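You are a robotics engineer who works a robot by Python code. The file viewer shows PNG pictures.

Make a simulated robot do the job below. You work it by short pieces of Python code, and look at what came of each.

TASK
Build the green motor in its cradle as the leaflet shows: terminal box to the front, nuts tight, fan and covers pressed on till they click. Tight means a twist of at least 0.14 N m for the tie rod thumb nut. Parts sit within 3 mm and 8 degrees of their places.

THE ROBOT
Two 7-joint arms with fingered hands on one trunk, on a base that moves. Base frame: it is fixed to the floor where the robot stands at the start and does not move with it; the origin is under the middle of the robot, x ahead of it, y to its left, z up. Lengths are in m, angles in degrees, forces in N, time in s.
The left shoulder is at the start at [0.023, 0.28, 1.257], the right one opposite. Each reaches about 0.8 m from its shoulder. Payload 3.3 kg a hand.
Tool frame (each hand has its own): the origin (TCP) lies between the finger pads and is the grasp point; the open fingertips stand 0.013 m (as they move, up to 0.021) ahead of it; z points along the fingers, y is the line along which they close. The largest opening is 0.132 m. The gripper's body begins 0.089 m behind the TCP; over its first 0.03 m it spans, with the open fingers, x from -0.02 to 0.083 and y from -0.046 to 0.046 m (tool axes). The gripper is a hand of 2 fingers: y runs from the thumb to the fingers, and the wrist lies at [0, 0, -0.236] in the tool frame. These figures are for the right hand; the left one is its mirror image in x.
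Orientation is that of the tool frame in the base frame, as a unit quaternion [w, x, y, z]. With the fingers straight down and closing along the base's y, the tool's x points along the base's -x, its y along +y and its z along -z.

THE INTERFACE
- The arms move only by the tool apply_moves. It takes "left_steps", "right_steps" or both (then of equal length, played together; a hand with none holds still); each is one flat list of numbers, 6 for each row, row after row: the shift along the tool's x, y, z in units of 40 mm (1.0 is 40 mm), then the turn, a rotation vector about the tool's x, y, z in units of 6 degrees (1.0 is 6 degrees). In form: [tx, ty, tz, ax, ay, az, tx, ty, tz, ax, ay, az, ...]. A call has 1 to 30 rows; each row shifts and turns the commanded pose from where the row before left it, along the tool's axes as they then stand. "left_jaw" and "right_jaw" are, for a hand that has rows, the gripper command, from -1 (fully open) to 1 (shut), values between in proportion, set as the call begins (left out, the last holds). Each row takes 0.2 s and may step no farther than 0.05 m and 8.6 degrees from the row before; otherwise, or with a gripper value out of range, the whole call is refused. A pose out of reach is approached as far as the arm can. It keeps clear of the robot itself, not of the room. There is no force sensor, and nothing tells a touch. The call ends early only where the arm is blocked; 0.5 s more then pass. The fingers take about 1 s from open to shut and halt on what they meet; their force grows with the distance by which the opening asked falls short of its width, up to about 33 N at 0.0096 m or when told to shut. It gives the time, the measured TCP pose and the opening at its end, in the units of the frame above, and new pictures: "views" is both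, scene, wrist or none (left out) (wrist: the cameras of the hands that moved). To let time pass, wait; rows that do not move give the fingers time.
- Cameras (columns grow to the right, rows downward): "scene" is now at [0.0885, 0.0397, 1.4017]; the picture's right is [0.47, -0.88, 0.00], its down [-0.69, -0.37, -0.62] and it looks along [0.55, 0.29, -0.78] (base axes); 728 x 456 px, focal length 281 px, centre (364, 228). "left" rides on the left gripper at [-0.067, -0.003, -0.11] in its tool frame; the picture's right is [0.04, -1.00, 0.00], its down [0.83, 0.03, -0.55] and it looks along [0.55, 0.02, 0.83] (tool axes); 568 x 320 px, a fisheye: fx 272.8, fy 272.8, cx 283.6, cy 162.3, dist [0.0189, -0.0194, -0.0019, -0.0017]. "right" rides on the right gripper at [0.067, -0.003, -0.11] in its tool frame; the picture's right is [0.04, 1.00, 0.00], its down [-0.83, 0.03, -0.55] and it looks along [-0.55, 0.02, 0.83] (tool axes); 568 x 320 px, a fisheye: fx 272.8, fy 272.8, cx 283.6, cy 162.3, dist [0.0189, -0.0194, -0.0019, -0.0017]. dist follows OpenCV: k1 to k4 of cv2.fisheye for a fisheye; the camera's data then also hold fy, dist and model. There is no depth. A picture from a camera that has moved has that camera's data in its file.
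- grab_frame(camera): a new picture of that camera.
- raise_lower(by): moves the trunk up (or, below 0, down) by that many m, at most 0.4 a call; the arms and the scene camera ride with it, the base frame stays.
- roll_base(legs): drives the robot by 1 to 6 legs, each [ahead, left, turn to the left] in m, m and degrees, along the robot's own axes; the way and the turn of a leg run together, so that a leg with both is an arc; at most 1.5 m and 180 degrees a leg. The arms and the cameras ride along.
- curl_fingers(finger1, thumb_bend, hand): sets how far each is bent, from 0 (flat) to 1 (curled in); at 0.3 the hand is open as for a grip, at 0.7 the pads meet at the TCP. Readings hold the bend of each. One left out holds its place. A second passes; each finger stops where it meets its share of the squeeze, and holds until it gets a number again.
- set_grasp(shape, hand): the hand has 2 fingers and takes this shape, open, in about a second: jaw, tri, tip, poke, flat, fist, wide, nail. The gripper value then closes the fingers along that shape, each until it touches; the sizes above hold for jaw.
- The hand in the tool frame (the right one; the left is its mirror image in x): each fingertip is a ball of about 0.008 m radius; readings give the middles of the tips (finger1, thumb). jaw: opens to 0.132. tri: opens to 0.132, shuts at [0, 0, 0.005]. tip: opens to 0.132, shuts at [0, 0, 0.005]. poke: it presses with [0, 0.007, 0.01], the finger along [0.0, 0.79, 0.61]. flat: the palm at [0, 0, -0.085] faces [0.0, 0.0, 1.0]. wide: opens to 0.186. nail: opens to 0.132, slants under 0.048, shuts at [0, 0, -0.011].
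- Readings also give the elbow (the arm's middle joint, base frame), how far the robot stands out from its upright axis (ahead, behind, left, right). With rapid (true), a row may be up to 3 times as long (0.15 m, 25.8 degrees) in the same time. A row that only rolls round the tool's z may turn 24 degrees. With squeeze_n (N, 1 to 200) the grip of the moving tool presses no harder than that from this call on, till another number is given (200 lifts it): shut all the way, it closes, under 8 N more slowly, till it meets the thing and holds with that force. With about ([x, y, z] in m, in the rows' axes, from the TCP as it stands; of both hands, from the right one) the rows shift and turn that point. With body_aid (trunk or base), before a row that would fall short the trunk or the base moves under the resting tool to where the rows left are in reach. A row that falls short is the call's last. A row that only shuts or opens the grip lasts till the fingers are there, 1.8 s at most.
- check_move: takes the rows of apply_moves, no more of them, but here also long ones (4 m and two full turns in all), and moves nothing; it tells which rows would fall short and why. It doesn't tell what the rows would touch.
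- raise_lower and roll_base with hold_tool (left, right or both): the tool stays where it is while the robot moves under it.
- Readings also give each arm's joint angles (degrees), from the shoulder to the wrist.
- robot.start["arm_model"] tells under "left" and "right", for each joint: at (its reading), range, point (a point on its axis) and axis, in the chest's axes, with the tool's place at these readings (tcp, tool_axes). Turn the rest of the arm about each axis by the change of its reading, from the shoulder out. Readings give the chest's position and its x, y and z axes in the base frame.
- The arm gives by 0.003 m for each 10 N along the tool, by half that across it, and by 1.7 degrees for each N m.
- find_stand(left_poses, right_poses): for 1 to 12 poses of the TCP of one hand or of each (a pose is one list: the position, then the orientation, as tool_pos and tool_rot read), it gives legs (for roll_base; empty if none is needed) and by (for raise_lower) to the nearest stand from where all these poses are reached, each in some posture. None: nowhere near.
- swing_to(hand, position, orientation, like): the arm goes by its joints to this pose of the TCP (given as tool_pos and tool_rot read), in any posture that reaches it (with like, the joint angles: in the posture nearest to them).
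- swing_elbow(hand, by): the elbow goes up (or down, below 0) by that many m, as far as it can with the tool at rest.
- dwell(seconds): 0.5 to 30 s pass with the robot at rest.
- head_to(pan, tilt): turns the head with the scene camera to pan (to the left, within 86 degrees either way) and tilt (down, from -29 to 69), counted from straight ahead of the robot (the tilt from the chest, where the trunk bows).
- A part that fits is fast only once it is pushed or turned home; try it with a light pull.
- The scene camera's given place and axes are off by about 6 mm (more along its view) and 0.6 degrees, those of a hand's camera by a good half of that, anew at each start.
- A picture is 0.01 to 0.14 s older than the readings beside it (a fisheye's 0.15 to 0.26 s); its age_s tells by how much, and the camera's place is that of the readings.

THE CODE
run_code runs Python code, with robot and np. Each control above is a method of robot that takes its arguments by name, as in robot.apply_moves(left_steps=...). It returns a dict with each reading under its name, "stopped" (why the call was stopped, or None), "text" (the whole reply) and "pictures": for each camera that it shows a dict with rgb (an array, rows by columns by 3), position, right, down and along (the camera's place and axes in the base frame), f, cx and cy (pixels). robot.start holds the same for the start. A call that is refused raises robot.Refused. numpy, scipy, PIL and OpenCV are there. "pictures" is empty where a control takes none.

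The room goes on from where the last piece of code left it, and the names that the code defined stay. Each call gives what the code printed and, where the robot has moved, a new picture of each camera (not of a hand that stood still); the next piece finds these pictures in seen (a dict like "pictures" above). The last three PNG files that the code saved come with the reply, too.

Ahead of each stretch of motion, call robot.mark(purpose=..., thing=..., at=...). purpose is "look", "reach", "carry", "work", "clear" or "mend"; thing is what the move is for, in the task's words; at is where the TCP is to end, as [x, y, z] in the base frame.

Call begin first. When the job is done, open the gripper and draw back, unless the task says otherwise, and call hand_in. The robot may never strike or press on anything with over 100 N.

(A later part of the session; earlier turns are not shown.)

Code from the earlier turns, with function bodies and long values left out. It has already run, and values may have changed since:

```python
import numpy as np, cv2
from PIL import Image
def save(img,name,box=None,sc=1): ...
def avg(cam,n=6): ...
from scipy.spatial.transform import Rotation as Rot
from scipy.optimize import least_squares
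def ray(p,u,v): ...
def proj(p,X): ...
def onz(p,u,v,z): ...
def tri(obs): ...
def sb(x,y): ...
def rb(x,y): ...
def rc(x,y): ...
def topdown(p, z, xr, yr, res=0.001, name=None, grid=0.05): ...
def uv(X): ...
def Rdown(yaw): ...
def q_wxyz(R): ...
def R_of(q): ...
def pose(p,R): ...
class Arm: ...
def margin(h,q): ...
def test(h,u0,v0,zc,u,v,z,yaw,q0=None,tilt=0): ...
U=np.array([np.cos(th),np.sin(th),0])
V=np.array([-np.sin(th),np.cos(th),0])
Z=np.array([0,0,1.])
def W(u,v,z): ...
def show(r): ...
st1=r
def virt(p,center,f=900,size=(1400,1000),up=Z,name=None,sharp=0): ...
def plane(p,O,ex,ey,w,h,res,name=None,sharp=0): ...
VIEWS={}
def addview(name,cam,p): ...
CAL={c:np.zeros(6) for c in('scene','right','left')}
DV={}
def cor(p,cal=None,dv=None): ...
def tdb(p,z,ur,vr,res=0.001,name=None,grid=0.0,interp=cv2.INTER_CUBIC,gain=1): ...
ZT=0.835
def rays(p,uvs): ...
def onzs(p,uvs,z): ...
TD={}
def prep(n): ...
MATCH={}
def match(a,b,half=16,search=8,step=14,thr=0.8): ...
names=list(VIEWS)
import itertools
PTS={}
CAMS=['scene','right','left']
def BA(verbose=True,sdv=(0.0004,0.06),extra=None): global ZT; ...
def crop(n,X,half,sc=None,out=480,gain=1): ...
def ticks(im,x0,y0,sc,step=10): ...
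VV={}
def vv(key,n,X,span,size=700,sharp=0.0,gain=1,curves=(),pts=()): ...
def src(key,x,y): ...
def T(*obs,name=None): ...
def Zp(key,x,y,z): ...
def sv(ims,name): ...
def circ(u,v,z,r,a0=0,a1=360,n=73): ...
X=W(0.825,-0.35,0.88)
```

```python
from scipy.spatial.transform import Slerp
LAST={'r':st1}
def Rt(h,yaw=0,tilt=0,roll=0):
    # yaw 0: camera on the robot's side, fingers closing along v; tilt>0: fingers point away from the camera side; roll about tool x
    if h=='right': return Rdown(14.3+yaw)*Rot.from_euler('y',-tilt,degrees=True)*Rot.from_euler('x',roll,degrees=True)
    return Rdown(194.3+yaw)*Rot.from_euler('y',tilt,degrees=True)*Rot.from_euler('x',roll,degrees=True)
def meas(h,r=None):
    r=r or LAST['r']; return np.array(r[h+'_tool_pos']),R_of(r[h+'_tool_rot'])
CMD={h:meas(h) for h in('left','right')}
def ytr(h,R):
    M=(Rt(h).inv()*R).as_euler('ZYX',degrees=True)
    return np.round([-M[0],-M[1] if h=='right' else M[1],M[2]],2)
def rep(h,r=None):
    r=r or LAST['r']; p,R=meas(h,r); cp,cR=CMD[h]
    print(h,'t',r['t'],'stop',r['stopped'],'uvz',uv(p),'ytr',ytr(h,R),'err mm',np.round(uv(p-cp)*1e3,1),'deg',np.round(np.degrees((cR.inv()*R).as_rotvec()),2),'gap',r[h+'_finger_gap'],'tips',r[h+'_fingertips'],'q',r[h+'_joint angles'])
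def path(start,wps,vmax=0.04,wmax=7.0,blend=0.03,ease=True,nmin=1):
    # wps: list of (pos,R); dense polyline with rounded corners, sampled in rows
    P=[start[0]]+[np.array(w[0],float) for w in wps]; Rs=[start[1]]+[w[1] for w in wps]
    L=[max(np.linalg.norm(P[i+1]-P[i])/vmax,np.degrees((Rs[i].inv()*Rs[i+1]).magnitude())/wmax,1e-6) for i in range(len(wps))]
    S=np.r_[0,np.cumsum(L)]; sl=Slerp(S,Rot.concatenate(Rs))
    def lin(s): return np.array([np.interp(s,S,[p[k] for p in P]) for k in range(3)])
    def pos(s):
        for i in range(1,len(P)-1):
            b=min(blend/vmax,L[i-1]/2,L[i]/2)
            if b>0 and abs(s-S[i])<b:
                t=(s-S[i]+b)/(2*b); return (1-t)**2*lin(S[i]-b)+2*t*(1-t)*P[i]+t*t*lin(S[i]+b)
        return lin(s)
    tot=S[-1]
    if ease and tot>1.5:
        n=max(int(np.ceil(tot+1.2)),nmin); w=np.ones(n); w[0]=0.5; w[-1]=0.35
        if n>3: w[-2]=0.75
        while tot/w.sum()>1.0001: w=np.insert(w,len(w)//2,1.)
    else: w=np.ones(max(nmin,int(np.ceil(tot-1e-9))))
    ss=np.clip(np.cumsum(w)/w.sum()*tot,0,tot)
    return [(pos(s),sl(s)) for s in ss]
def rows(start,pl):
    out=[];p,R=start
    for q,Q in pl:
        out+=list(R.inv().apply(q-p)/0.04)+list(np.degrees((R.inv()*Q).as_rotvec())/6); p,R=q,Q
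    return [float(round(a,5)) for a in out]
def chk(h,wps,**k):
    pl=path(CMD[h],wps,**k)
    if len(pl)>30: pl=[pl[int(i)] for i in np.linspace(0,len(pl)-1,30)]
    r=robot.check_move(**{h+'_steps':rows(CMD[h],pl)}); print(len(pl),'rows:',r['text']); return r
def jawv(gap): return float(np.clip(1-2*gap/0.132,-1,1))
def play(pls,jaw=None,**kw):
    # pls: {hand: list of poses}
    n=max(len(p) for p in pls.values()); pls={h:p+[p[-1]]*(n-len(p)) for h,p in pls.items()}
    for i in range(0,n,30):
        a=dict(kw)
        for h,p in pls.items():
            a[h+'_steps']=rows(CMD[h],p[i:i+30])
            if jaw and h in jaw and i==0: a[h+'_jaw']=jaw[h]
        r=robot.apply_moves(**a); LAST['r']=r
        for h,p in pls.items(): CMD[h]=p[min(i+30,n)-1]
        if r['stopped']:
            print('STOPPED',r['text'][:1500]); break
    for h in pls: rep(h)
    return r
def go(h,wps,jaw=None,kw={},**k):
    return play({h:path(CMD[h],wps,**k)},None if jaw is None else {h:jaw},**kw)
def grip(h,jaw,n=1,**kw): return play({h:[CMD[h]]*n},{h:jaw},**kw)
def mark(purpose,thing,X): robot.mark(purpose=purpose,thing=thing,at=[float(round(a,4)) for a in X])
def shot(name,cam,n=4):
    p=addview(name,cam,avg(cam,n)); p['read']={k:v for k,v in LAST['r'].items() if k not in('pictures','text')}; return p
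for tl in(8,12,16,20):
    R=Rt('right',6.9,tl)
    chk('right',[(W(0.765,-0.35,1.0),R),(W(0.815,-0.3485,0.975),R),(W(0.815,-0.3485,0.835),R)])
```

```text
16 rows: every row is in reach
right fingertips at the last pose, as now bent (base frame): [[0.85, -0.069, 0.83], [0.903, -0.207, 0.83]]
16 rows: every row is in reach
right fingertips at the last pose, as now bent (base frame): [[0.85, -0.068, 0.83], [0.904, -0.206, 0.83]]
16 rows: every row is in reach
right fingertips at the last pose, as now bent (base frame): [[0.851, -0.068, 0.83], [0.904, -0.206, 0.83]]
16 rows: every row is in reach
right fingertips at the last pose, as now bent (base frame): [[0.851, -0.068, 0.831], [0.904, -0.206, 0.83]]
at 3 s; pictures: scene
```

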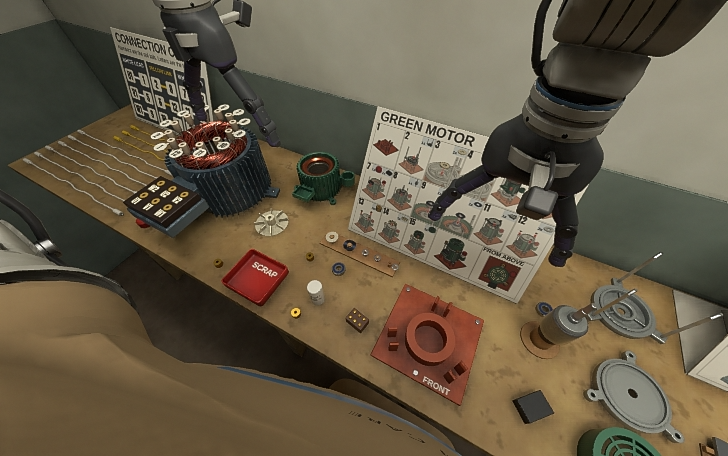

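```python
for tl in(0,3,5):
    R=Rt('right',6.9,tl)
    chk('right',[(W(0.765,-0.35,1.0),R),(W(0.815,-0.3485,0.975),R),(W(0.815,-0.3485,0.835),R)])
R=Rt('right',6.9,8)
mark('reach','lower end shield with tie rods',W(0.815,-0.3485,0.838))
r=go('right',[(W(0.70,-0.24,1.07),Rt('right',4,5)),(W(0.765,-0.354,1.0),R)],blend=0.08)
shot('R2','right',6); shot('S2','scene',3)
save(VIEWS['R2']['rgb'][::-1,::-1],'a.png',None,2.6)
```

```text
16 rows: right hand would fall short: row 15 (row 15: joint 3 at its end (1 is at the shoulder); short by 0.03 m and 0.0 degrees; another posture of the arm reaches the last pose; with body_aid the robot looks for a place from which the rows are in reach)
right fingertips at the last pose, as now bent (base frame): [[0.849, -0.069, 0.83], [0.902, -0.207, 0.83]]
16 rows: every row is in reach
right fingertips at the last pose, as now bent (base frame): [[0.849, -0.069, 0.83], [0.903, -0.207, 0.83]]
16 rows: every row is in reach
right fingertips at the last pose, as now bent (base frame): [[0.849, -0.069, 0.83], [0.903, -0.207, 0.83]]
right t 6.3 stop None uvz [ 0.7658 -0.3557  1.001 ] ytr [ 7.07  7.85 -0.15] err mm [ 0.8 -1.7  1. ] deg [-0.18  0.15 -0.17] gap 0.1318 tips [[0.0002, 0.0733, 0.0055], [-0.0004, -0.0737, 0.0053]] q [116.0, 33.4, -127.0, 82.8, -63.7, 18.4, 41.9]
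at 6 s; pictures: scene, right, a.png
```

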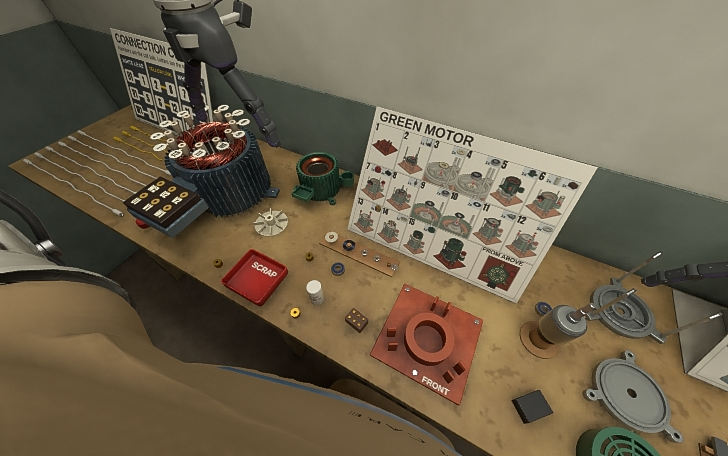

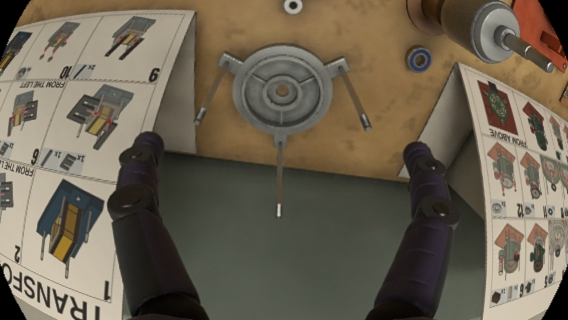

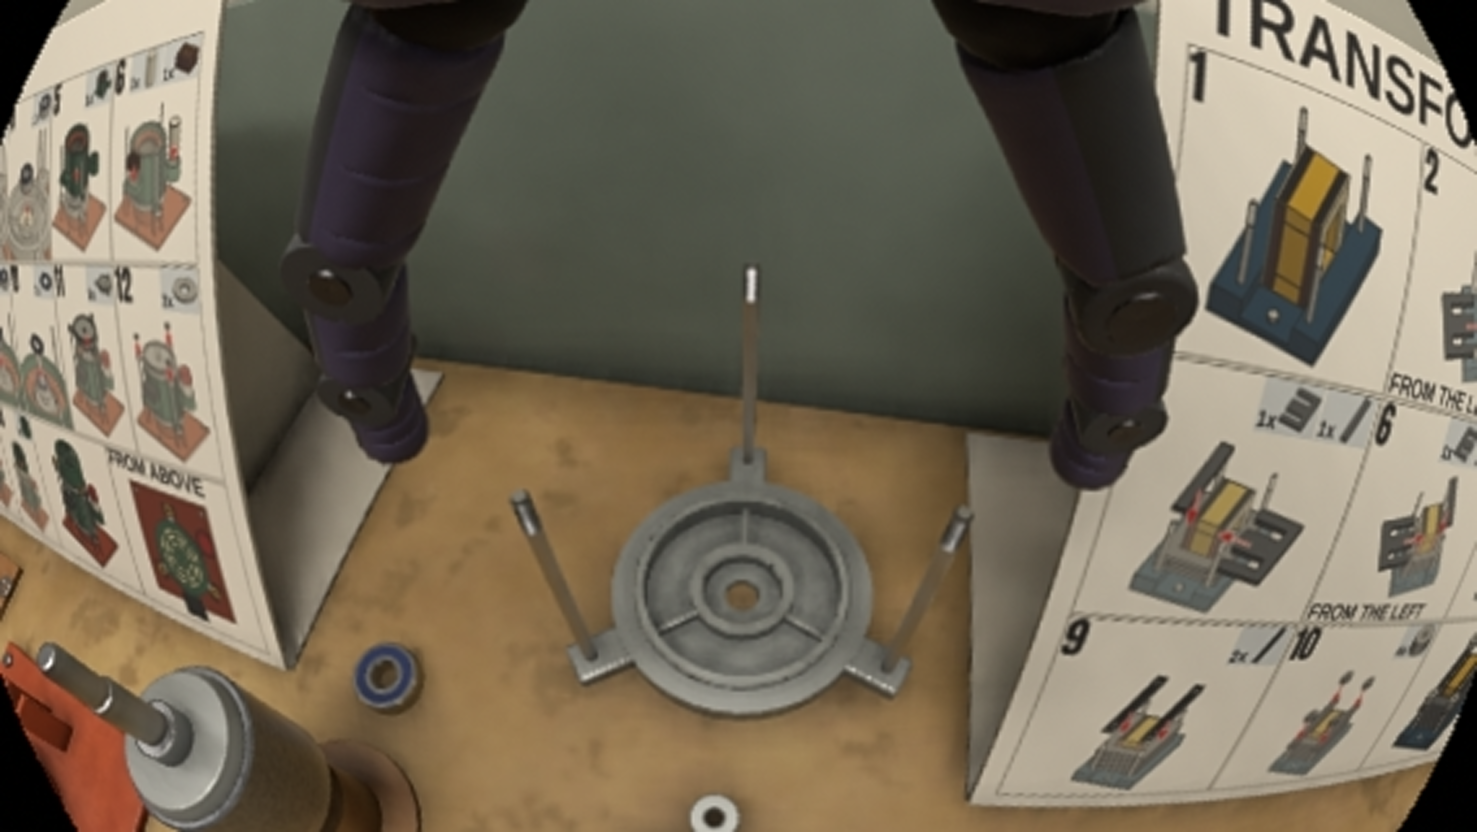

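```python
def addmatch(n,others=None,search=6,thr=0.72):
    prep(n)
    for a in (others or list(TD)):
        if a!=n: print(a,match(a,n,search=search,thr=thr),end='; ')
addmatch('R2'); BA()
X=W(0.815,-0.3485,0.86)
sv([vv('g','R2',X,0.2,size=1000)],'a.png')
sv([vv('h','R2',W(0.815,-0.3485,0.83),0.09,size=700),vv('i','R2',W(0.755,-0.205,0.825),0.06,size=700)],'b.png')
sv([vv('j','R2',W(0.677,-0.206,0.93),0.16,size=700),vv('k','R1',W(0.677,-0.206,0.9),0.22,size=700)],'c.png')
```

```text
S0 14; R0 24; L0 0; S1 34; R1 43; L1 0; S0 R0 418 med mm 0.59 | S0 L0 32 med mm 0.75 | S0 S1 449 med mm 0.46 | S0 R1 374 med mm 0.57 | S0 L1 86 med mm 0.71 | R0 S1 265 med mm 0.56 | R0 R1 187 med mm 0.69 | L0 S1 13 med mm 0.62 | L0 L1 14 med mm 0.92 | S1 R1 417 med mm 0.36 | S1 L1 104 med mm 0.52 | R1 L1 46 med mm 0.52 | R0 L0 9 med mm 1.58 | R0 L1 35 med mm 0.97 | S0 R2 14 med mm 1.19 | R0 R2 24 med mm 1.35 | S1 R2 34 med mm 0.35 | R1 R2 43 med mm 0.56 | 
scene [-1.69  0.07  5.88] [-0.46 -0.19 -0.24] +- [2.07 2.16 2.93] [0.07 0.08 0.1 ]
right [-0.32  1.79 -3.5 ] [ 0.22 -0.11 -0.29] +- [2.08 2.13 2.95] [0.07 0.07 0.1 ]
left [ 0.03 -2.27 -3.37] [-0.03  0.59 -0.21] +- [1.76 2.36 2.52] [0.15 0.11 0.11]
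ZT 0.8194544633928289 3.01391305843646
L0 [-0.15 -0.2   0.05] [ 0.04  0.03 -0.03] | L1 [ 0.15  0.18 -0.08] [-0.04 -0.02  0.03] | R0 [-0.32 -0.07 -0.53] [-0.06 -0.03  0.09] | R1 [0.01 1.72 0.26] [ 0.04 -0.   -0.04] | R2 [ 0.3  -0.78  0.13] [ 0.02  0.03 -0.04] | S0 [0.13 0.11 0.09] [0.03 0.02 0.03] | S1 [-0.13 -0.11 -0.08] [-0.03 -0.02 -0.03] |
at 6 s; pictures: a.png, b.png, c.png
```

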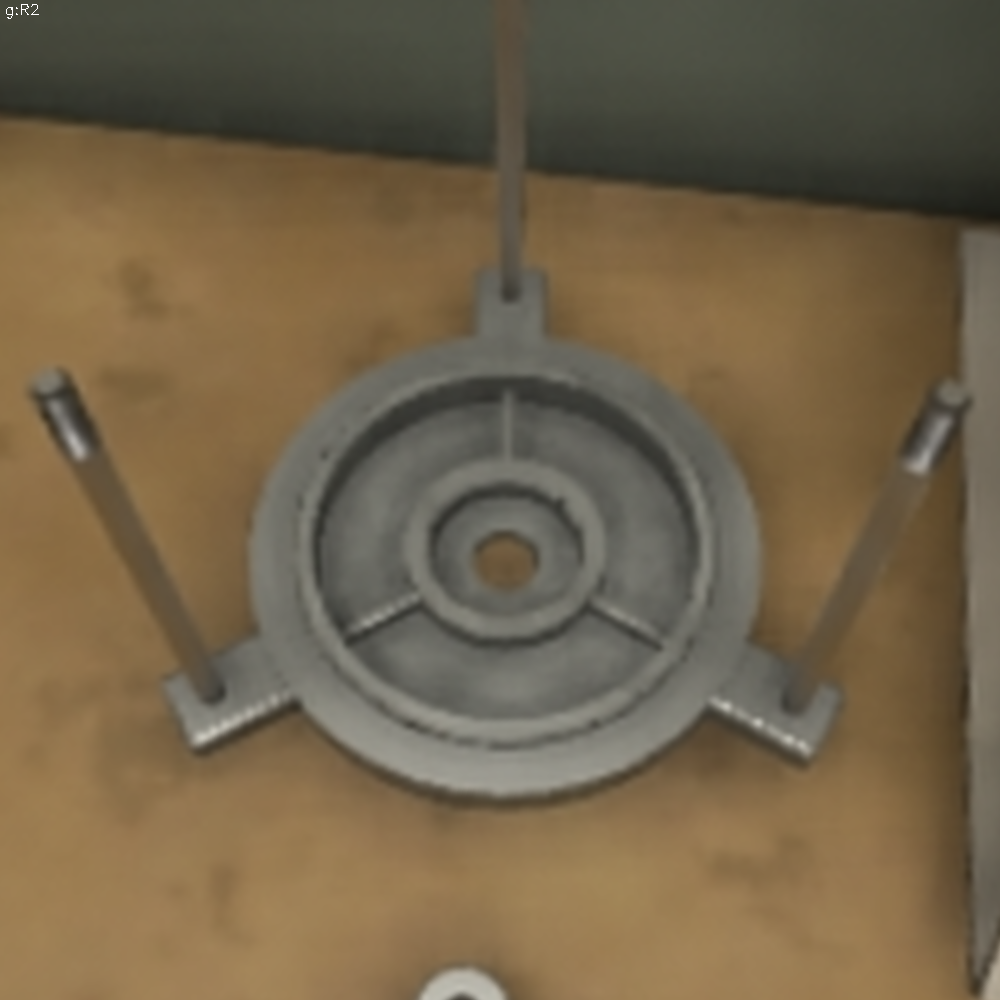

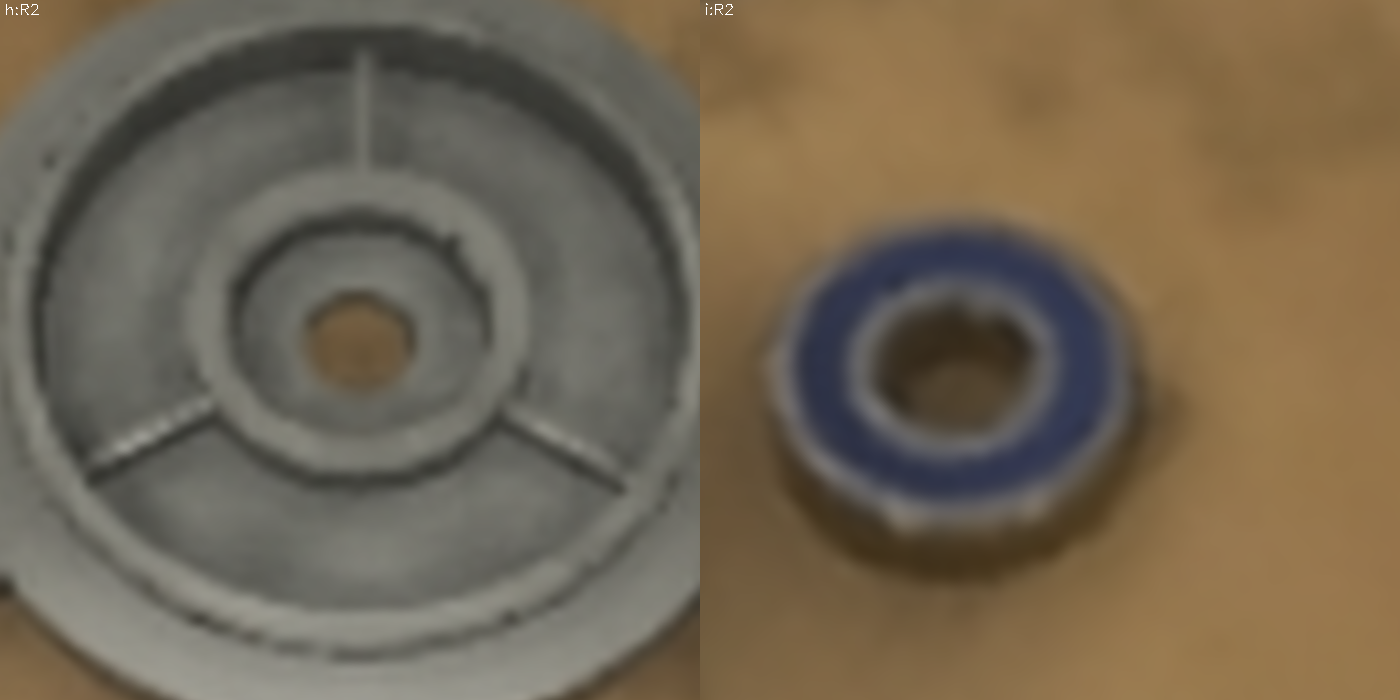

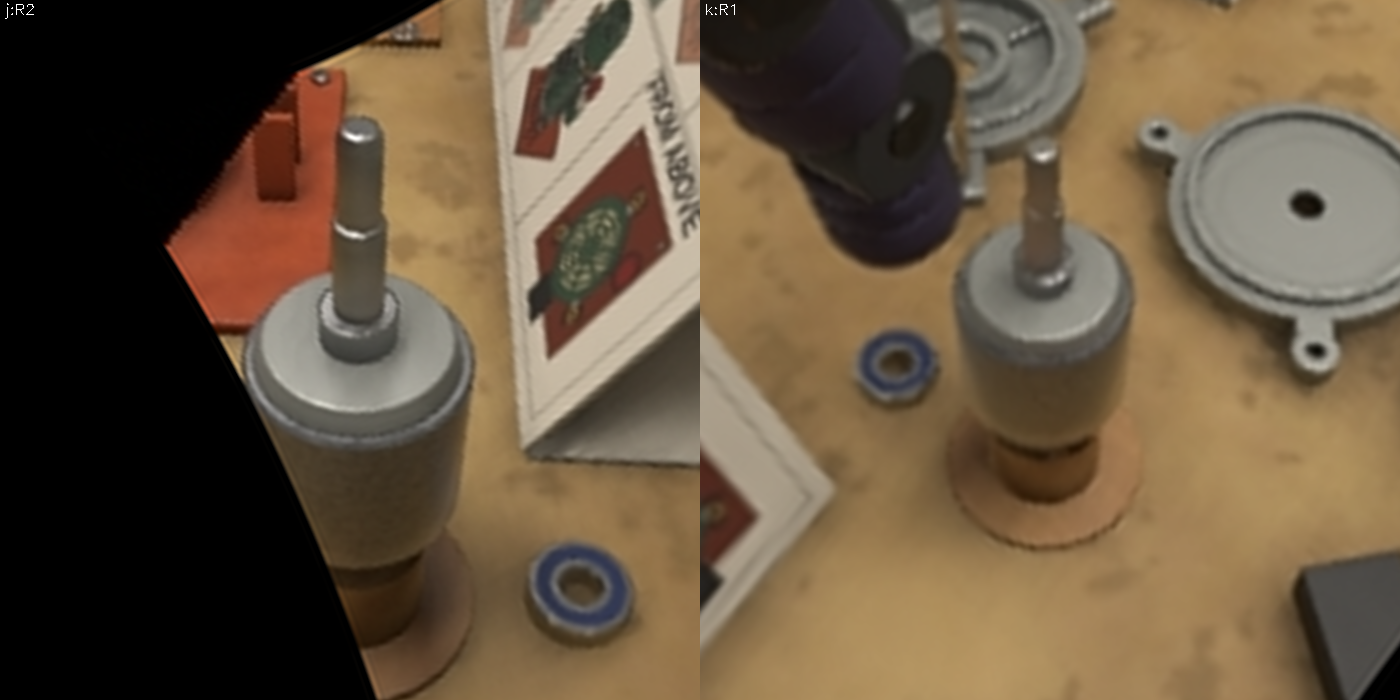

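```python
VIEWS['R0']['read']=VIEWS['L0']['read']=robot.start; VIEWS['R1']['read']=VIEWS['L1']['read']=st1
for n in['R0','R1','R2','L0','L1']:
    p=VIEWS[n]; h=p['cam']; t,R=meas(h,p['read'])
    print(n,R.inv().apply(p['position']-t),R.inv().apply(p['along']),R.inv().apply(p['right']))
r=robot.grab_frame(camera='right'); print(r.keys()); print(r['text'])
for n in['S0','S1','S2']: print(VIEWS[n]['position'],VIEWS[n]['along'],VIEWS[n]['right'])
print(LAST['r']['text'])
```

```text
R0 [ 0.0679 -0.0029 -0.1106] [-0.5522  0.024   0.8334] [ 0.0429  0.9991 -0.0003]
R1 [ 0.0675 -0.0032 -0.11  ] [-0.5526  0.023   0.8332] [ 0.0397  0.9992 -0.0012]
R2 [ 0.0673 -0.001  -0.1108] [-0.5514  0.0195  0.8341] [0.0377 0.9993 0.0015]
L0 [-0.0688 -0.0035 -0.1094] [0.5552 0.0242 0.8313] [ 0.0412 -0.9992  0.0015]
L1 [-0.0675 -0.0027 -0.1094] [0.5512 0.021  0.8341] [ 0.0384 -0.9993 -0.0002]
dict_keys(['stopped', 'text', 'taken', 'pictures'])
taken
[0.0885 0.0397 1.4017] [ 0.5501  0.2896 -0.7833] [ 0.4661 -0.8848  0.0002]
[0.349  0.1058 1.4018] [ 0.4625  0.4162 -0.7829] [ 0.6695 -0.7428  0.0006]
[0.3508 0.1038 1.4024] [ 0.4614  0.4172 -0.783 ] [ 0.6693 -0.743  -0.0015]
t: 6.3
left_tool_pos: [0.5042, 0.5206, 1.1547]
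left_tool_rot: [-0.001, -0.123, 0.992, -0.001]
left_finger_gap: 0.1318
left_shape: jaw
left_bend: [0.3, 0.3]
left_fingertips: [[-0.0002, 0.074, 0.0054], [0.0005, -0.0749, 0.0053]]
left_joint angles: [-15.0, 146.3, 17.0, 107.6, -59.9, 47.1, -131.9]
left_elbow: [0.2777, 0.4965, 1.4877]
right_tool_pos: [0.8299, -0.1555, 1.001]
right_tool_rot: [0.067, -0.185, 0.98, 0.014]
right_finger_gap: 0.1318
right_shape: jaw
right_bend: [0.3, 0.3]
right_fingertips: [[0.0002, 0.0733, 0.0055], [-0.0004, -0.0737, 0.0053]]
right_joint angles: [116.0, 33.4, -127.0, 82.8, -63.7, 18.4, 41.9]
right_elbow: [0.6307, -0.297, 1.3533]
right joints allow a turn about the tool's z of: [140.0, -220.0]
trunk travel left (down, up): [-0.538, 0.223]
robot x, y, heading: [0.2706, 0.042, 14.1]
stands out: [0.515, 0.296, 0.508, 0.498]
chest position: [0.2803, 0.0472, 1.2572]
chest axes: [[0.9692, 0.2459, -0.0158], [-0.2459, 0.9693, -0.0002], [0.0153, 0.0041, 0.9999]]
head pan, tilt: [27.8, 51.4]
at 6 s; pictures: none, as the robot has not moved
```

```python
def mount(h):
    s=1 if h=='right' else -1
    al=np.array([-0.552*s,0.022,0.8335]); al/=np.linalg.norm(al); rt=np.array([0.040,0.9992*s,0]); rt-=al*(rt@al); rt/=np.linalg.norm(rt)
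    return np.array([0.0675*s,-0.003,-0.110]),Rot.from_matrix(np.stack([rt,np.cross(al,rt),al],1))
def fuse(p):
    if p['cam']=='scene' or p.get('fused'): return
    h=p['cam']; t,R=meas(h,p['read']); mp,mR=mount(h)
    P1=t+R.apply(mp); R1_=R*mR
    R2_=Rot.from_matrix(np.stack([p['right'],p['down'],p['along']],1))
    p['position']=0.55*P1+0.45*p['position']; M=Rot.concatenate([R1_,R2_]).mean().as_matrix(); p['right'],p['down'],p['along']=M.T; p['fused']=True
for p in VIEWS.values(): fuse(p)
def shot(name,cam,n=4):
    p=addview(name,cam,avg(cam,n)); p['read']={k:v for k,v in LAST['r'].items() if k not in('pictures','text')}; p['cmd']=CMD.get(cam); fuse(p); return p
def toolpose(n):
    # tool pose at the time of view n as refined by the fit
    p=VIEWS[n]; q=cor(n,np.zeros(6)); mp,mR=mount(p['cam'])
    R=Rot.from_matrix(np.stack([q['right'],q['down'],q['along']],1))*mR.inv()
    return q['position']-R.apply(mp),R
def incam(n):
    # camera in the tool frame
    p=dict(VIEWS[n]); mp,mR=mount(p['cam']); p['position']=mp; p['right'],p['down'],p['along']=mR.as_matrix().T
    return cor(p,None,np.zeros(6))
import inspect
INTR={c:0.0 for c in CAMS}
def BA(verbose=True,extra=None,vrep=True):
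    global ZT
    vn=sorted({v for k in MATCH for v in k}|{o[0] for l in PTS.values() for o in l})
    def unpack(x):
        cal={c:x[6*i:6*i+6]*1e-3 for i,c in enumerate(CAMS)}
        dv={n:x[19+6*i:25+6*i]*1e-3 for i,n in enumerate(vn)}
        return cal,dv,0.835+x[18]*1e-3
    def res(x,rep=False):
        cal,dv,z=unpack(x); P={n:cor(n,cal[VIEWS[n]['cam']],dv[n]) for n in vn}; R=[]
        for (a,b),m in MATCH.items():
            Xa=onzs(P[a],m[:,:2],z);Xb=onzs(P[b],m[:,2:],z)
            da=np.linalg.norm(Xa-P[a]['position'],axis=1);db=np.linalg.norm(Xb-P[b]['position'],axis=1)
            sg=np.hypot(da**2/(P[a]['position'][2]-z),db**2/(P[b]['position'][2]-z))/275*0.15
            e=(Xa-Xb)[:,:2]/sg[:,None]*min(1,(25/len(m))**.5)
            R.append(e.ravel())
            if rep: print(a,b,len(m),'%.2f'%(np.median(np.linalg.norm((Xa-Xb)[:,:2],axis=1))*1e3),end=' | ')
        for n,l in PTS.items():
            X,_=tri([(P[v],a,b) for v,a,b in l])
            R.append(np.concatenate([(proj(P[v],X)-[a,b])/0.35 for v,a,b in l]))
        for c in CAMS:
            R.append(cal[c]/np.r_[[0.006 if c=='scene' else 0.003]*3,[np.radians(0.6 if c=='scene' else 0.35)]*3]*0.8)
        for n in vn:
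            sd=(0.0011,0.15) if VIEWS[n]['cam']=='scene' else (0.0005,0.1)
            R.append(dv[n]/np.r_[[sd[0]]*3,[np.radians(sd[1])]*3])
        if extra: R.append(extra(cal))
        return np.concatenate(R)
    x0=np.concatenate([CAL[c]*1e3 for c in CAMS]+[[(ZT-0.835)*1e3]]+[DV.get(n,np.zeros(6))*1e3 for n in vn])
    s=least_squares(res,x0,loss='soft_l1',f_scale=2.5,max_nfev=15)
    cal,dv,z=unpack(s.x); CAL.update(cal); DV.update(dv); ZT=z
    cov=np.linalg.inv(s.jac.T@s.jac); sd=np.sqrt(np.diag(cov))
    if verbose:
        if vrep: res(s.x,True); print()
        for i,c in enumerate(CAMS): print(c,np.round(cal[c][:3]*1e3,2),np.round(np.degrees(cal[c][3:]),2),'+-',np.round(sd[6*i:6*i+3],2),np.round(np.degrees(sd[6*i+3:6*i+6]/1e3),2))
        print('ZT',z,sd[18])
        for n in vn: print(n,np.round(dv[n][:3]*1e3,2),np.round(np.degrees(dv[n][3:]),2),end=' | ')
        print()
addmatch('S2'); BA()
def ball(c,r,cam):
    a=(np.array(c)-cam['position']); a/=np.linalg.norm(a); e1=np.cross(a,[0.3,0.2,1]); e1/=np.linalg.norm(e1); e2=np.cross(a,e1)
    t=np.linspace(0,2*np.pi,49)[:,None]; return c+r*(np.cos(t)*e1+np.sin(t)*e2)
def tv(key,n,X,span,size=700,curves=(),pts=(),gain=1):
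    # view in the tool frame
    p=incam(n); d=np.linalg.norm(np.array(X)-p['position'])
    q=virt(p,X,f=size*d/span,size=(size,size),up=np.array([0,0,-1.])); q['src']=n; q['srcp']=p; VV[key]=q
    im=np.clip(q['rgb']*float(gain),0,255).astype(np.uint8)
    for i,c in enumerate(curves):
        m=proj(q,c).reshape(-1,2); cv2.polylines(im,[np.round(m*16).astype(np.int32)],False,[(255,0,255),(0,255,255),(255,255,0),(0,255,0)][i%4],1,cv2.LINE_AA,4)
    for X_ in pts:
        m=proj(q,X_); cv2.drawMarker(im,(int(round(m[0])),int(round(m[1]))),(255,0,0),cv2.MARKER_CROSS,9,1)
    cv2.putText(im,'%s:%s'%(key,n),(4,14),0,0.5,(255,255,255),1)
    return im
for n,f in(('R1','a.png'),('L1','b.png')):
    tp=np.array(VIEWS[n]['read'][VIEWS[n]['cam']+'_fingertips'])
    sv([tv('t%d'%i,n,t,0.07,curves=[ball(t,0.008,incam(n))],pts=[t],gain=1.8) for i,t in enumerate(tp)],f)
```

```text
S0 61; R0 22; L0 5; S1 52; R1 20; L1 14; R2 36; S0 R0 418 0.60 | S0 L0 32 0.93 | S0 S1 449 0.48 | S0 R1 374 0.62 | S0 L1 86 0.84 | R0 S1 265 0.62 | R0 R1 187 0.75 | L0 S1 13 0.45 | L0 L1 14 0.98 | S1 R1 417 0.39 | S1 L1 104 0.62 | R1 L1 46 0.65 | R0 L0 9 1.40 | R0 L1 35 0.93 | S0 R2 14 1.28 | R0 R2 24 1.26 | S1 R2 34 0.44 | R1 R2 43 0.41 | S0 S2 61 1.11 | R0 S2 22 0.90 | L0 S2 5 0.55 | S1 S2 52 0.40 | R1 S2 20 1.22 | L1 S2 14 1.58 | R2 S2 36 0.70 | 
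scene [-0.51  2.9   5.31] [-0.38 -0.18 -0.25] +- [2.28 2.29 2.78] [0.11 0.11 0.12]
right [-2.49  1.26 -3.88] [ 0.23 -0.11 -0.28] +- [2.29 2.18 2.68] [0.08 0.09 0.11]
left [ 1.14 -2.53 -2.39] [-0.02  0.63 -0.25] +- [1.9  2.23 2.35] [0.15 0.12 0.12]
ZT 0.8181981869593672 2.785901881797372
L0 [-0.07 -0.08 -0.09] [ 0.04  0.03 -0.01] | L1 [0.09 0.04 0.05] [-0.04 -0.01 -0.01] | R0 [-0.37 -0.2  -0.96] [-0.07 -0.    0.01] | R1 [-0.3   1.48  0.35] [ 0.01  0.04 -0.02] | R2 [ 0.69 -0.9   0.38] [ 0.06 -0.05 -0.01] | S0 [ 0.39 -0.73 -0.56] [-0.03  0.04  0.04] | S1 [-0.17 -1.35 -0.76] [-0.1  -0.01 -0.03] | S2 [-0.22  2.85  1.6 ] [ 0.12 -0.03 -0.02] |
at 6 s; pictures: a.png, b.png
```

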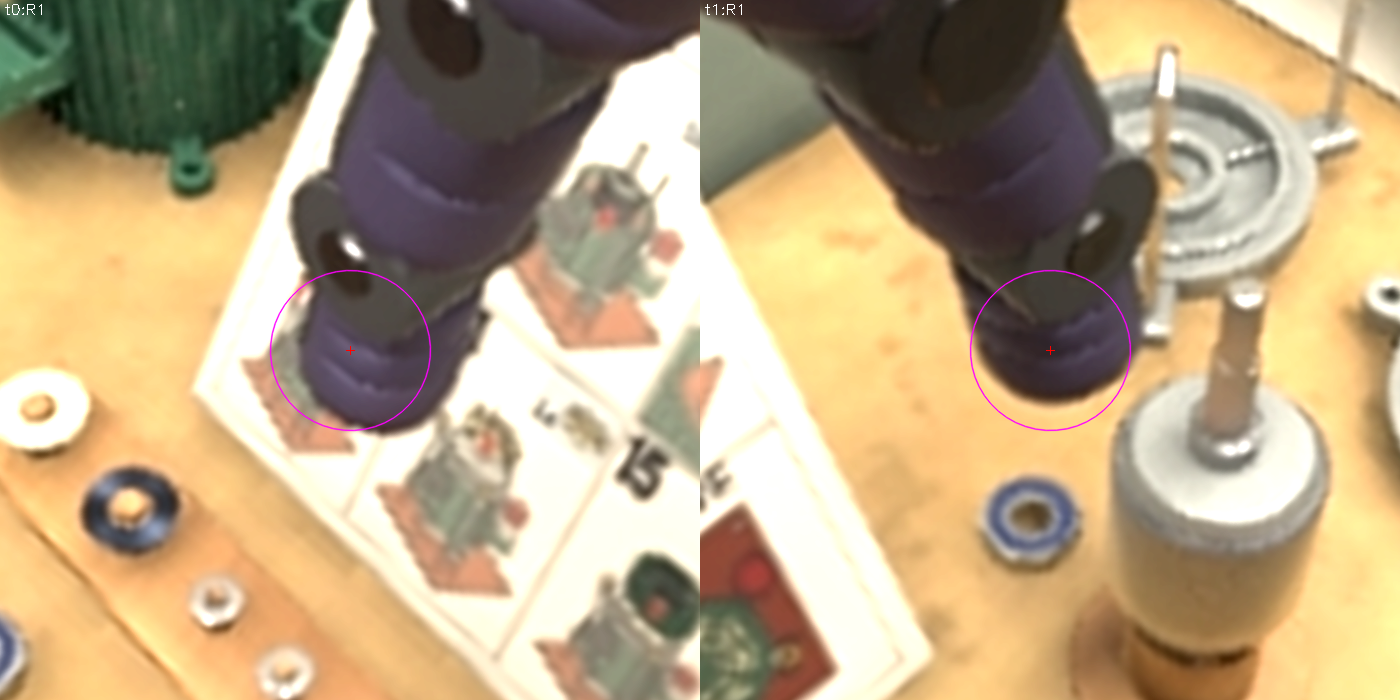

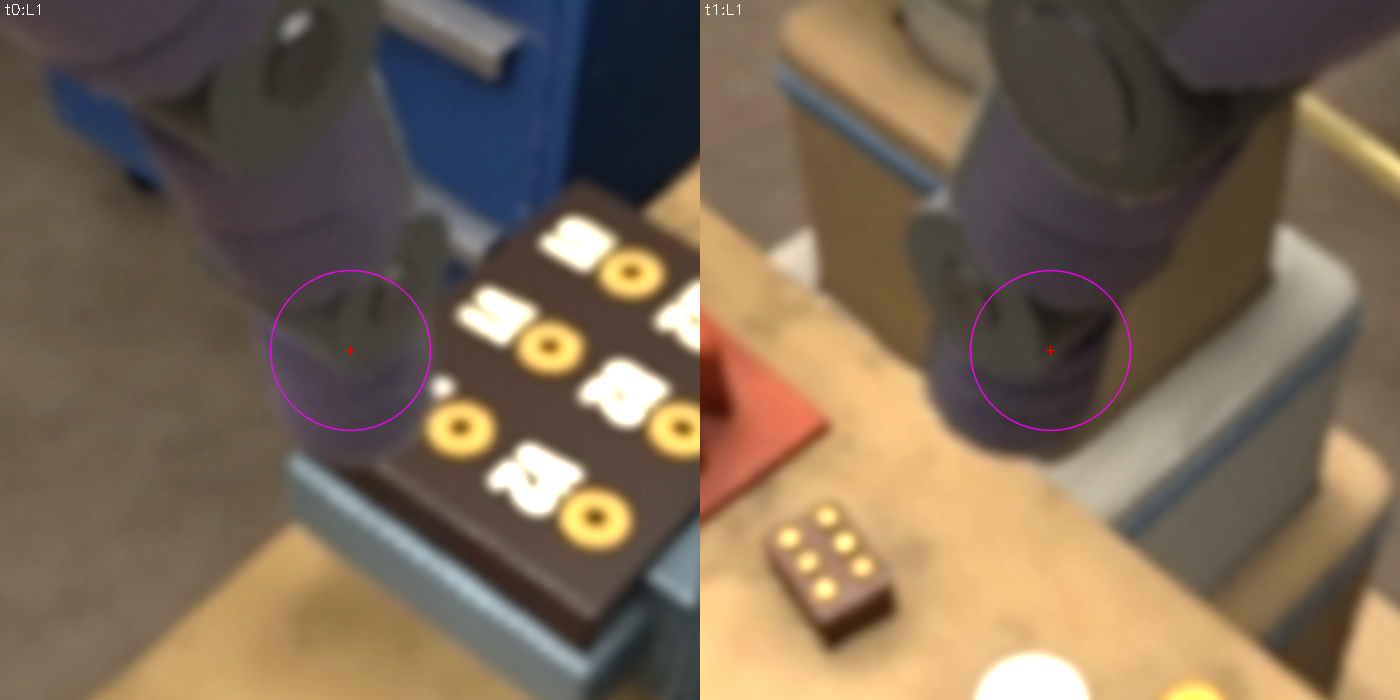

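```python
TIPOBS=[]
sv([tv('t0','R1',VIEWS['R1']['read']['right_fingertips'][0],0.07),tv('t1','R1',VIEWS['R1']['read']['right_fingertips'][1],0.07)],'x.png')
TIPOBS+=[(src('t0',382,354),np.array([0,0.0737,0.0054])),(src('t1',352,323),np.array([0,-0.0743,0.0053]))]
sv([tv('t0','L1',VIEWS['L1']['read']['left_fingertips'][0],0.07),tv('t1','L1',VIEWS['L1']['read']['left_fingertips'][1],0.07)],'x.png')
TIPOBS+=[(src('t0',344,386),np.array([0,0.0737,0.0054])),(src('t1',312,377),np.array([0,-0.0743,0.0053]))]
def incam(n,cal=None):
    p=dict(VIEWS[n]); mp,mR=mount(p['cam']); p['position']=mp; p['right'],p['down'],p['along']=mR.as_matrix().T
    return cor(p,cal,np.zeros(6))
def extra(cal):
    return np.concatenate([(proj(incam(o[0],cal[VIEWS[o[0]]['cam']]),X)-o[1:])/0.8 for o,X in TIPOBS])
for c in CAMS: CAL[c]=np.r_[CAL[c],0,0][:8]
def cor(p,cal=None,dv=None):
    if isinstance(p,str): p=VIEWS[p]
    c=CAL[p['cam']] if cal is None else cal
    d=DV.get(p.get('name'),np.zeros(6)) if dv is None else dv
    M=np.stack([p['right'],p['down'],p['along']],1); M=Rot.from_matrix(M).as_matrix()
    q=dict(p); q['position']=p['position']+M@(c[:3]+d[:3]); M2=M@Rot.from_rotvec(c[3:6]+d[3:]).as_matrix()
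    q['right'],q['down'],q['along']=M2.T
    if len(c)>6:
        q['f']=p['f']*(1+c[6]); q['fy']=p.get('fy',p['f'])*(1+c[6]+c[7])
    return q
def BA(verbose=True,vrep=False,sf=0.004,only=None):
    global ZT
    vn=sorted({v for k in MATCH for v in k}|{o[0] for l in PTS.values() for o in l})
    def unpack(x):
        cal={c:x[8*i:8*i+8]*1e-3 for i,c in enumerate(CAMS)}
        dv={n:x[25+6*i:31+6*i]*1e-3 for i,n in enumerate(vn)}
        return cal,dv,0.835+x[24]*1e-3
    def res(x,rep=False):
        cal,dv,z=unpack(x); P={n:cor(n,cal[VIEWS[n]['cam']],dv[n]) for n in vn}; R=[]
        for (a,b),m in MATCH.items():
            Xa=onzs(P[a],m[:,:2],z);Xb=onzs(P[b],m[:,2:],z)
            da=np.linalg.norm(Xa-P[a]['position'],axis=1);db=np.linalg.norm(Xb-P[b]['position'],axis=1)
            sg=np.hypot(da**2/(P[a]['position'][2]-z),db**2/(P[b]['position'][2]-z))/275*0.15
            e=(Xa-Xb)[:,:2]/sg[:,None]*min(1,(20/len(m))**.5)
            R.append(e.ravel())
            if rep: print(a,b,len(m),'%.2f'%(np.median(np.linalg.norm((Xa-Xb)[:,:2],axis=1))*1e3),end=' | ')
        for n,l in PTS.items():
            X,_=tri([(P[v],a,b) for v,a,b in l])
            R.append(np.concatenate([(proj(P[v],X)-[a,b])/0.35 for v,a,b in l]))
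        for c in CAMS:
            R.append(cal[c]/np.r_[[0.007 if c=='scene' else 0.004]*3,[np.radians(0.7 if c=='scene' else 0.4)]*3,sf,sf/2])
        for n in vn:
            sd=(0.0011,0.15) if VIEWS[n]['cam']=='scene' else (0.0005,0.1)
            R.append(dv[n]/np.r_[[sd[0]]*3,[np.radians(sd[1])]*3])
        R.append(extra(cal))
        return np.concatenate(R)
    x0=np.concatenate([CAL[c]*1e3 for c in CAMS]+[[(ZT-0.835)*1e3]]+[DV.get(n,np.zeros(6))*1e3 for n in vn])
    s=least_squares(res,x0,loss='soft_l1',f_scale=2.5,max_nfev=12)
    cal,dv,z=unpack(s.x); CAL.update(cal); DV.update(dv); ZT=z
    cov=np.linalg.inv(s.jac.T@s.jac); sd=np.sqrt(np.diag(cov))
    if verbose:
        print('cost',s.cost,'tips',np.round(extra(cal)*.8,1))
        if vrep: res(s.x,True); print()
        for i,c in enumerate(CAMS): print(c,np.round(cal[c][:3]*1e3,2),np.round(np.degrees(cal[c][3:6]),2),np.round(cal[c][6:]*1e3,1),'+-',np.round(sd[8*i:8*i+3],2),np.round(np.degrees(sd[8*i+3:8*i+6]/1e3),2),np.round(sd[8*i+6:8*i+8],1))
        print('ZT',z,sd[24])
        for n in vn: print(n,np.round(dv[n][:3]*1e3,1),np.round(np.degrees(dv[n][3:]),2),end=' | ')
        print()
BA(sf=1e-5)
for n in VIEWS: prep(n)
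for a,b in itertools.combinations(list(VIEWS),2): match(a,b,search=4,thr=0.75)
BA(sf=1e-5)
BA(sf=0.01,vrep=True)
```

```text
cost 584.0038897026723 tips [-0.4  0.3  0.5 -0.5 -0.3 -0.7  0.3  1.3]
scene [-4.01  3.14  3.65] [-0.35 -0.11 -0.14] [-0.  0.] +- [0.96 1.08 0.97] [0.11 0.1  0.1 ] [0. 0.]
right [ 0.04 -0.5  -6.48] [ 0.21 -0.16 -0.15] [-0.  0.] +- [0.42 0.37 0.61] [0.08 0.07 0.08] [0. 0.]
left [-1.    0.86 -2.55] [ 0.05  0.57 -0.09] [ 0. -0.] +- [0.5  0.5  0.57] [0.13 0.11 0.09] [0. 0.]
ZT 0.8198047304949889 0.7352573200311688
L0 [-0.1 -0.1  0.1] [ 0.03  0.05 -0.02] | L1 [ 0.1 -0.2  0.1] [ 0.   -0.01 -0.05] | R0 [-0.5 -0.3 -1.1] [-0.05 -0.01 -0.  ] | R1 [-0.4  1.7  0.4] [ 0.    0.03 -0.03] | R2 [ 0.9 -0.7  0.1] [ 0.05 -0.05 -0.01] | S0 [ 0.2 -0.5 -0.7] [-0.03  0.03  0.03] | S1 [-0.2 -1.5 -0.7] [-0.09 -0.   -0.03] | S2 [-0.1  2.5  1.7] [ 0.11 -0.03 -0.01] | 
cost 285.2641301919897 tips [-0.3  0.3 -0.2 -0.3 -0.4 -0.8 -0.3  1.1]
scene [-3.66  1.38  4.05] [-0.5  -0.2  -0.06] [-0.  0.] +- [0.92 0.97 0.87] [0.1 0.1 0.1] [0. 0.]
right [ 0.08 -0.53 -6.01] [ 0.23 -0.11 -0.09] [-0.  0.] +- [0.41 0.36 0.56] [0.08 0.07 0.08] [0. 0.]
left [-0.22  0.94 -2.86] [ 0.04  0.39 -0.11] [ 0. -0.] +- [0.44 0.42 0.57] [0.1  0.1  0.09] [0. 0.]
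ZT 0.8198990422921381 0.7038930453136942
L0 [ 0.  -0.  -0.4] [ 0.03  0.13 -0.11] | L1 [ 0.4 -0.1  0.3] [-0.01 -0.04  0.03] | R0 [-0.1 -0.7 -0.6] [-0.02  0.02 -0.02] | R1 [0.3 1.  0.8] [ 0.01  0.   -0.02] | R2 [ 0.  -0.2 -0.2] [0.02 0.01 0.01] | S0 [ 0.6  0.2 -0.2] [ 0.02 -0.01  0.02] | S1 [-0.1 -0.1  0.2] [-0.01 -0.01 -0.01] | S2 [-0.6 -0.1  0.1] [-0.03  0.01 -0.01] | 
cost 272.5901989030949 tips [ 0.1  0.3 -0.5 -0.4 -0.3 -1.  -0.3  0.8]
S0 R0 377 0.46 | S0 L0 23 0.69 | S0 S1 428 0.38 | S0 R1 349 0.39 | S0 L1 168 0.72 | R0 S1 240 0.41 | R0 R1 164 0.51 | L0 S1 9 0.37 | L0 L1 10 1.10 | S1 R1 379 0.27 | S1 L1 216 0.51 | R1 L1 167 0.58 | R0 L0 7 1.36 | R0 L1 115 0.59 | S0 R2 6 0.30 | R0 R2 13 0.60 | S1 R2 23 0.39 | R1 R2 24 0.36 | S0 S2 356 0.37 | R0 S2 190 0.39 | L0 S2 7 0.45 | S1 S2 643 0.23 | R1 S2 237 0.29 | L1 S2 120 0.56 | R2 S2 71 0.27 | L1 R2 11 0.89 | 
scene [-4.12  7.    0.87] [-0.07 -0.14 -0.07] [4.4 6.9] +- [0.94 2.98 3.68] [0.24 0.1  0.1 ] [5.  3.2]
right [ 0.12 -0.6  -5.55] [ 0.2  -0.13 -0.09] [-0.4  0.2] +- [0.42 0.37 0.61] [0.08 0.07 0.08] [0.5 1. ]
left [-0.48  1.35 -3.2 ] [ 0.15  0.45 -0.09] [ 2.  -1.7] +- [0.47 0.43 0.68] [0.1  0.1  0.09] [1.3 1.1]
ZT 0.8196661004712784 0.7121948859551147
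L0 [ 0.   0.  -0.4] [ 0.02  0.09 -0.09] | L1 [0.3 0.1 0.3] [-0.02 -0.02  0.02] | R0 [ 0.2 -0.7 -0.3] [-0.02  0.01 -0.02] | R1 [0.2 0.8 0.9] [-0.01  0.02 -0.02] | R2 [-0.2 -0.  -0.4] [ 0.04 -0.01  0.01] | S0 [0.5 0.  0.5] [ 0.02 -0.01  0.02] | S1 [-0.2  0.1 -0.2] [ 0.    0.   -0.01] | S2 [-0.4  0.  -0.2] [-0.03 -0.   -0.01] |
at 6 s; pictures: x.png
```

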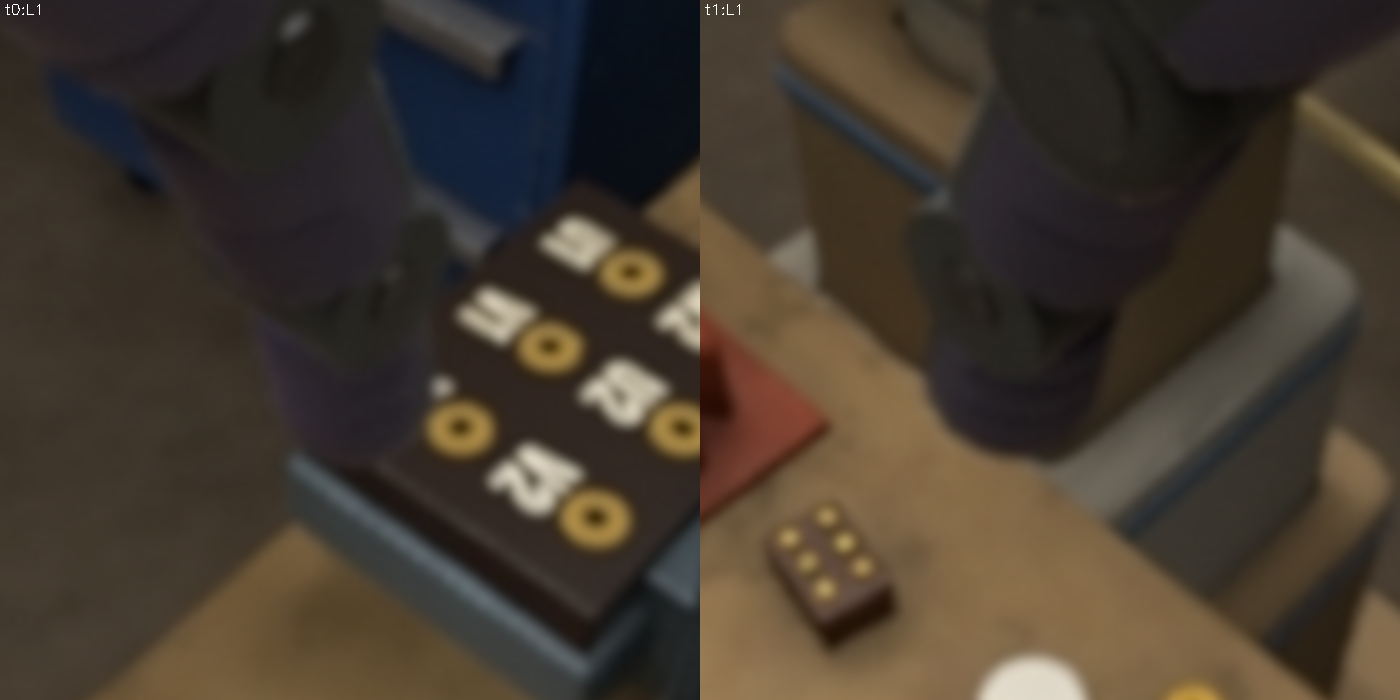

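```python
BA(verbose=False,sf=1e-5)
from scipy.ndimage import map_coordinates
def samp(p,xy):
    if 'flt' not in VIEWS[p['name']]: VIEWS[p['name']]['flt']=cv2.GaussianBlur(VIEWS[p['name']]['rgb'].astype(np.float32),(0,0),0.5)
    im=VIEWS[p['name']]['flt']; xy=xy.astype(np.float32)
    return cv2.remap(im,xy[...,0],xy[...,1],cv2.INTER_CUBIC)
def edgefind(p,P3,rad=2.0,sign=0,ch=None):
    m=proj(p,P3); t=np.gradient(m,axis=0); t/=np.linalg.norm(t,axis=1)[:,None]+1e-9; nrm=np.stack([t[:,1],-t[:,0]],1)
    s=np.arange(-rad-0.5,rad+0.51,0.125)
    I=samp(p,m[:,None,:]+nrm[:,None,:]*s[None,:,None])
    I=cv2.blur(I,(1,3))
    if ch is not None: I=(I@np.array(ch,np.float32))[...,None]
    G=I[:,8:]-I[:,:-8]; sc=s[4:-4]
    g=np.linalg.norm(G,axis=2) if sign==0 else sign*G.mean(2)
    k=g.argmax(1); ok=(k>0)&(k<len(sc)-1)&(g.max(1)>3)&(m[:,0]>2)&(m[:,1]>2)&(m[:,0]<p['rgb'].shape[1]-3)&(m[:,1]<p['rgb'].shape[0]-3)
    return m+nrm*sc[k][:,None],nrm,ok
def fit(x0,specs,free=None,rad=2.0,it=3,verbose=True):
    # specs: list of (camera dict or view name, curve function of x, dict(sign, ch))
    x=np.array(x0,float); free=list(range(len(x))) if free is None else free
    for k in range(it):
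        E=[]
        for sp in specs:
            p=cor(sp[0]) if isinstance(sp[0],str) else sp[0]
            E.append((p,sp[1],*edgefind(p,sp[1](x),rad if k<it-1 else min(rad,1.2),**(sp[2] if len(sp)>2 else {}))))
        def res(d,sep=False):
            y=x.copy(); y[free]+=d*1e-3
            R=[(((proj(p,f(y))-e)*n).sum(1))[ok] for p,f,e,n,ok in E]
            return R if sep else np.concatenate(R+[d*0.003])
        s=least_squares(res,np.zeros(len(free)),loss='cauchy',f_scale=0.3)
        R=res(s.x,True); x[free]+=s.x*1e-3
    if verbose: print('fit',np.round(x,4),'n',[len(a) for a in R],'mad',[round(float(np.median(np.abs(a))),2) if len(a) else None for a in R])
    return x
print('rod back top',*T(('a',217,128),('b',247,120),('c',194,139)))
print('rod FL top',*T(('a',309,352),('b',255,283),('c',361,349),('g',49,384)))
print('rod FR top',*T(('a',570,176),('c',560,151),('g',951,395)))
print('rod FR base',*T(('a',551,437),('b',559,482),('c',534,411),('g',793,703)))
print('rod FL base',*T(('a',313,615),('b',266,592),('g',210,693)))
print('rod back base',*T(('a',228,384),('b',257,410),('g',510,294)))
print('boss ctr',*T(('a',365,473),('b',361,484),('g',505,547)))
x=fit([0.815,-0.3485,0.832,0.055],[(n,lambda x:circ(*x,-100,100),dict(ch=[1,0,-1])) for n in['R2']]+[('S1',lambda x:circ(*x,-130,-10),dict(ch=[1,0,-1]))])
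cs=[circ(x[0],x[1],0.832,x[3]),circ(x[0],x[1],0.82,x[3],90,270),circ(x[0],x[1],0.836,0.045),circ(x[0],x[1],0.832,0.0215)]
sv([vv('g','R2',W(0.815,-0.3485,0.83),0.15,curves=cs),vv('a','S1',W(0.815,-0.3485,0.83),0.15,curves=cs)],'a.png')
sv([vv('b','R0',W(0.815,-0.3485,0.83),0.15,curves=cs),vv('b','R0',W(0.815,-0.3485,0.83),0.15)],'b.png')
```

```text
rod back top [ 0.8846 -0.3418  0.9482] [-0.4 -0.3 -0.2  0.1  0.  -0.3]
rod FL top [ 0.7741 -0.2945  0.947 ] [-0.8 -0.3 -0.4  0.2 -0.   0.2 -0.1 -1.1]
rod FR top [ 0.7884 -0.4153  0.9479] [-0.7 -0.2 -0.2  0.3 -0.3 -1. ]
rod FR base [ 0.7885 -0.4154  0.8313] [ 0.1 -0.1  0.1  0.  -0.  -0.1 -0.3 -0.2]
rod FL base [ 0.774  -0.2946  0.832 ] [ 0.2 -0.   0.  -0.2  0.1  0.1]
rod back base [ 0.8867 -0.3428  0.8289] [-0.3  0.3  0.1  0.2 -0.2  0.1]
boss ctr [ 0.8155 -0.3508  0.8331] [ 0.4 -0.1  0.  -0.2  0.2  0.1]
fit [ 0.8165 -0.3509  0.8326  0.0559] n [69, 60] mad [0.09, 0.1]
at 6 s; pictures: a.png, b.png
```

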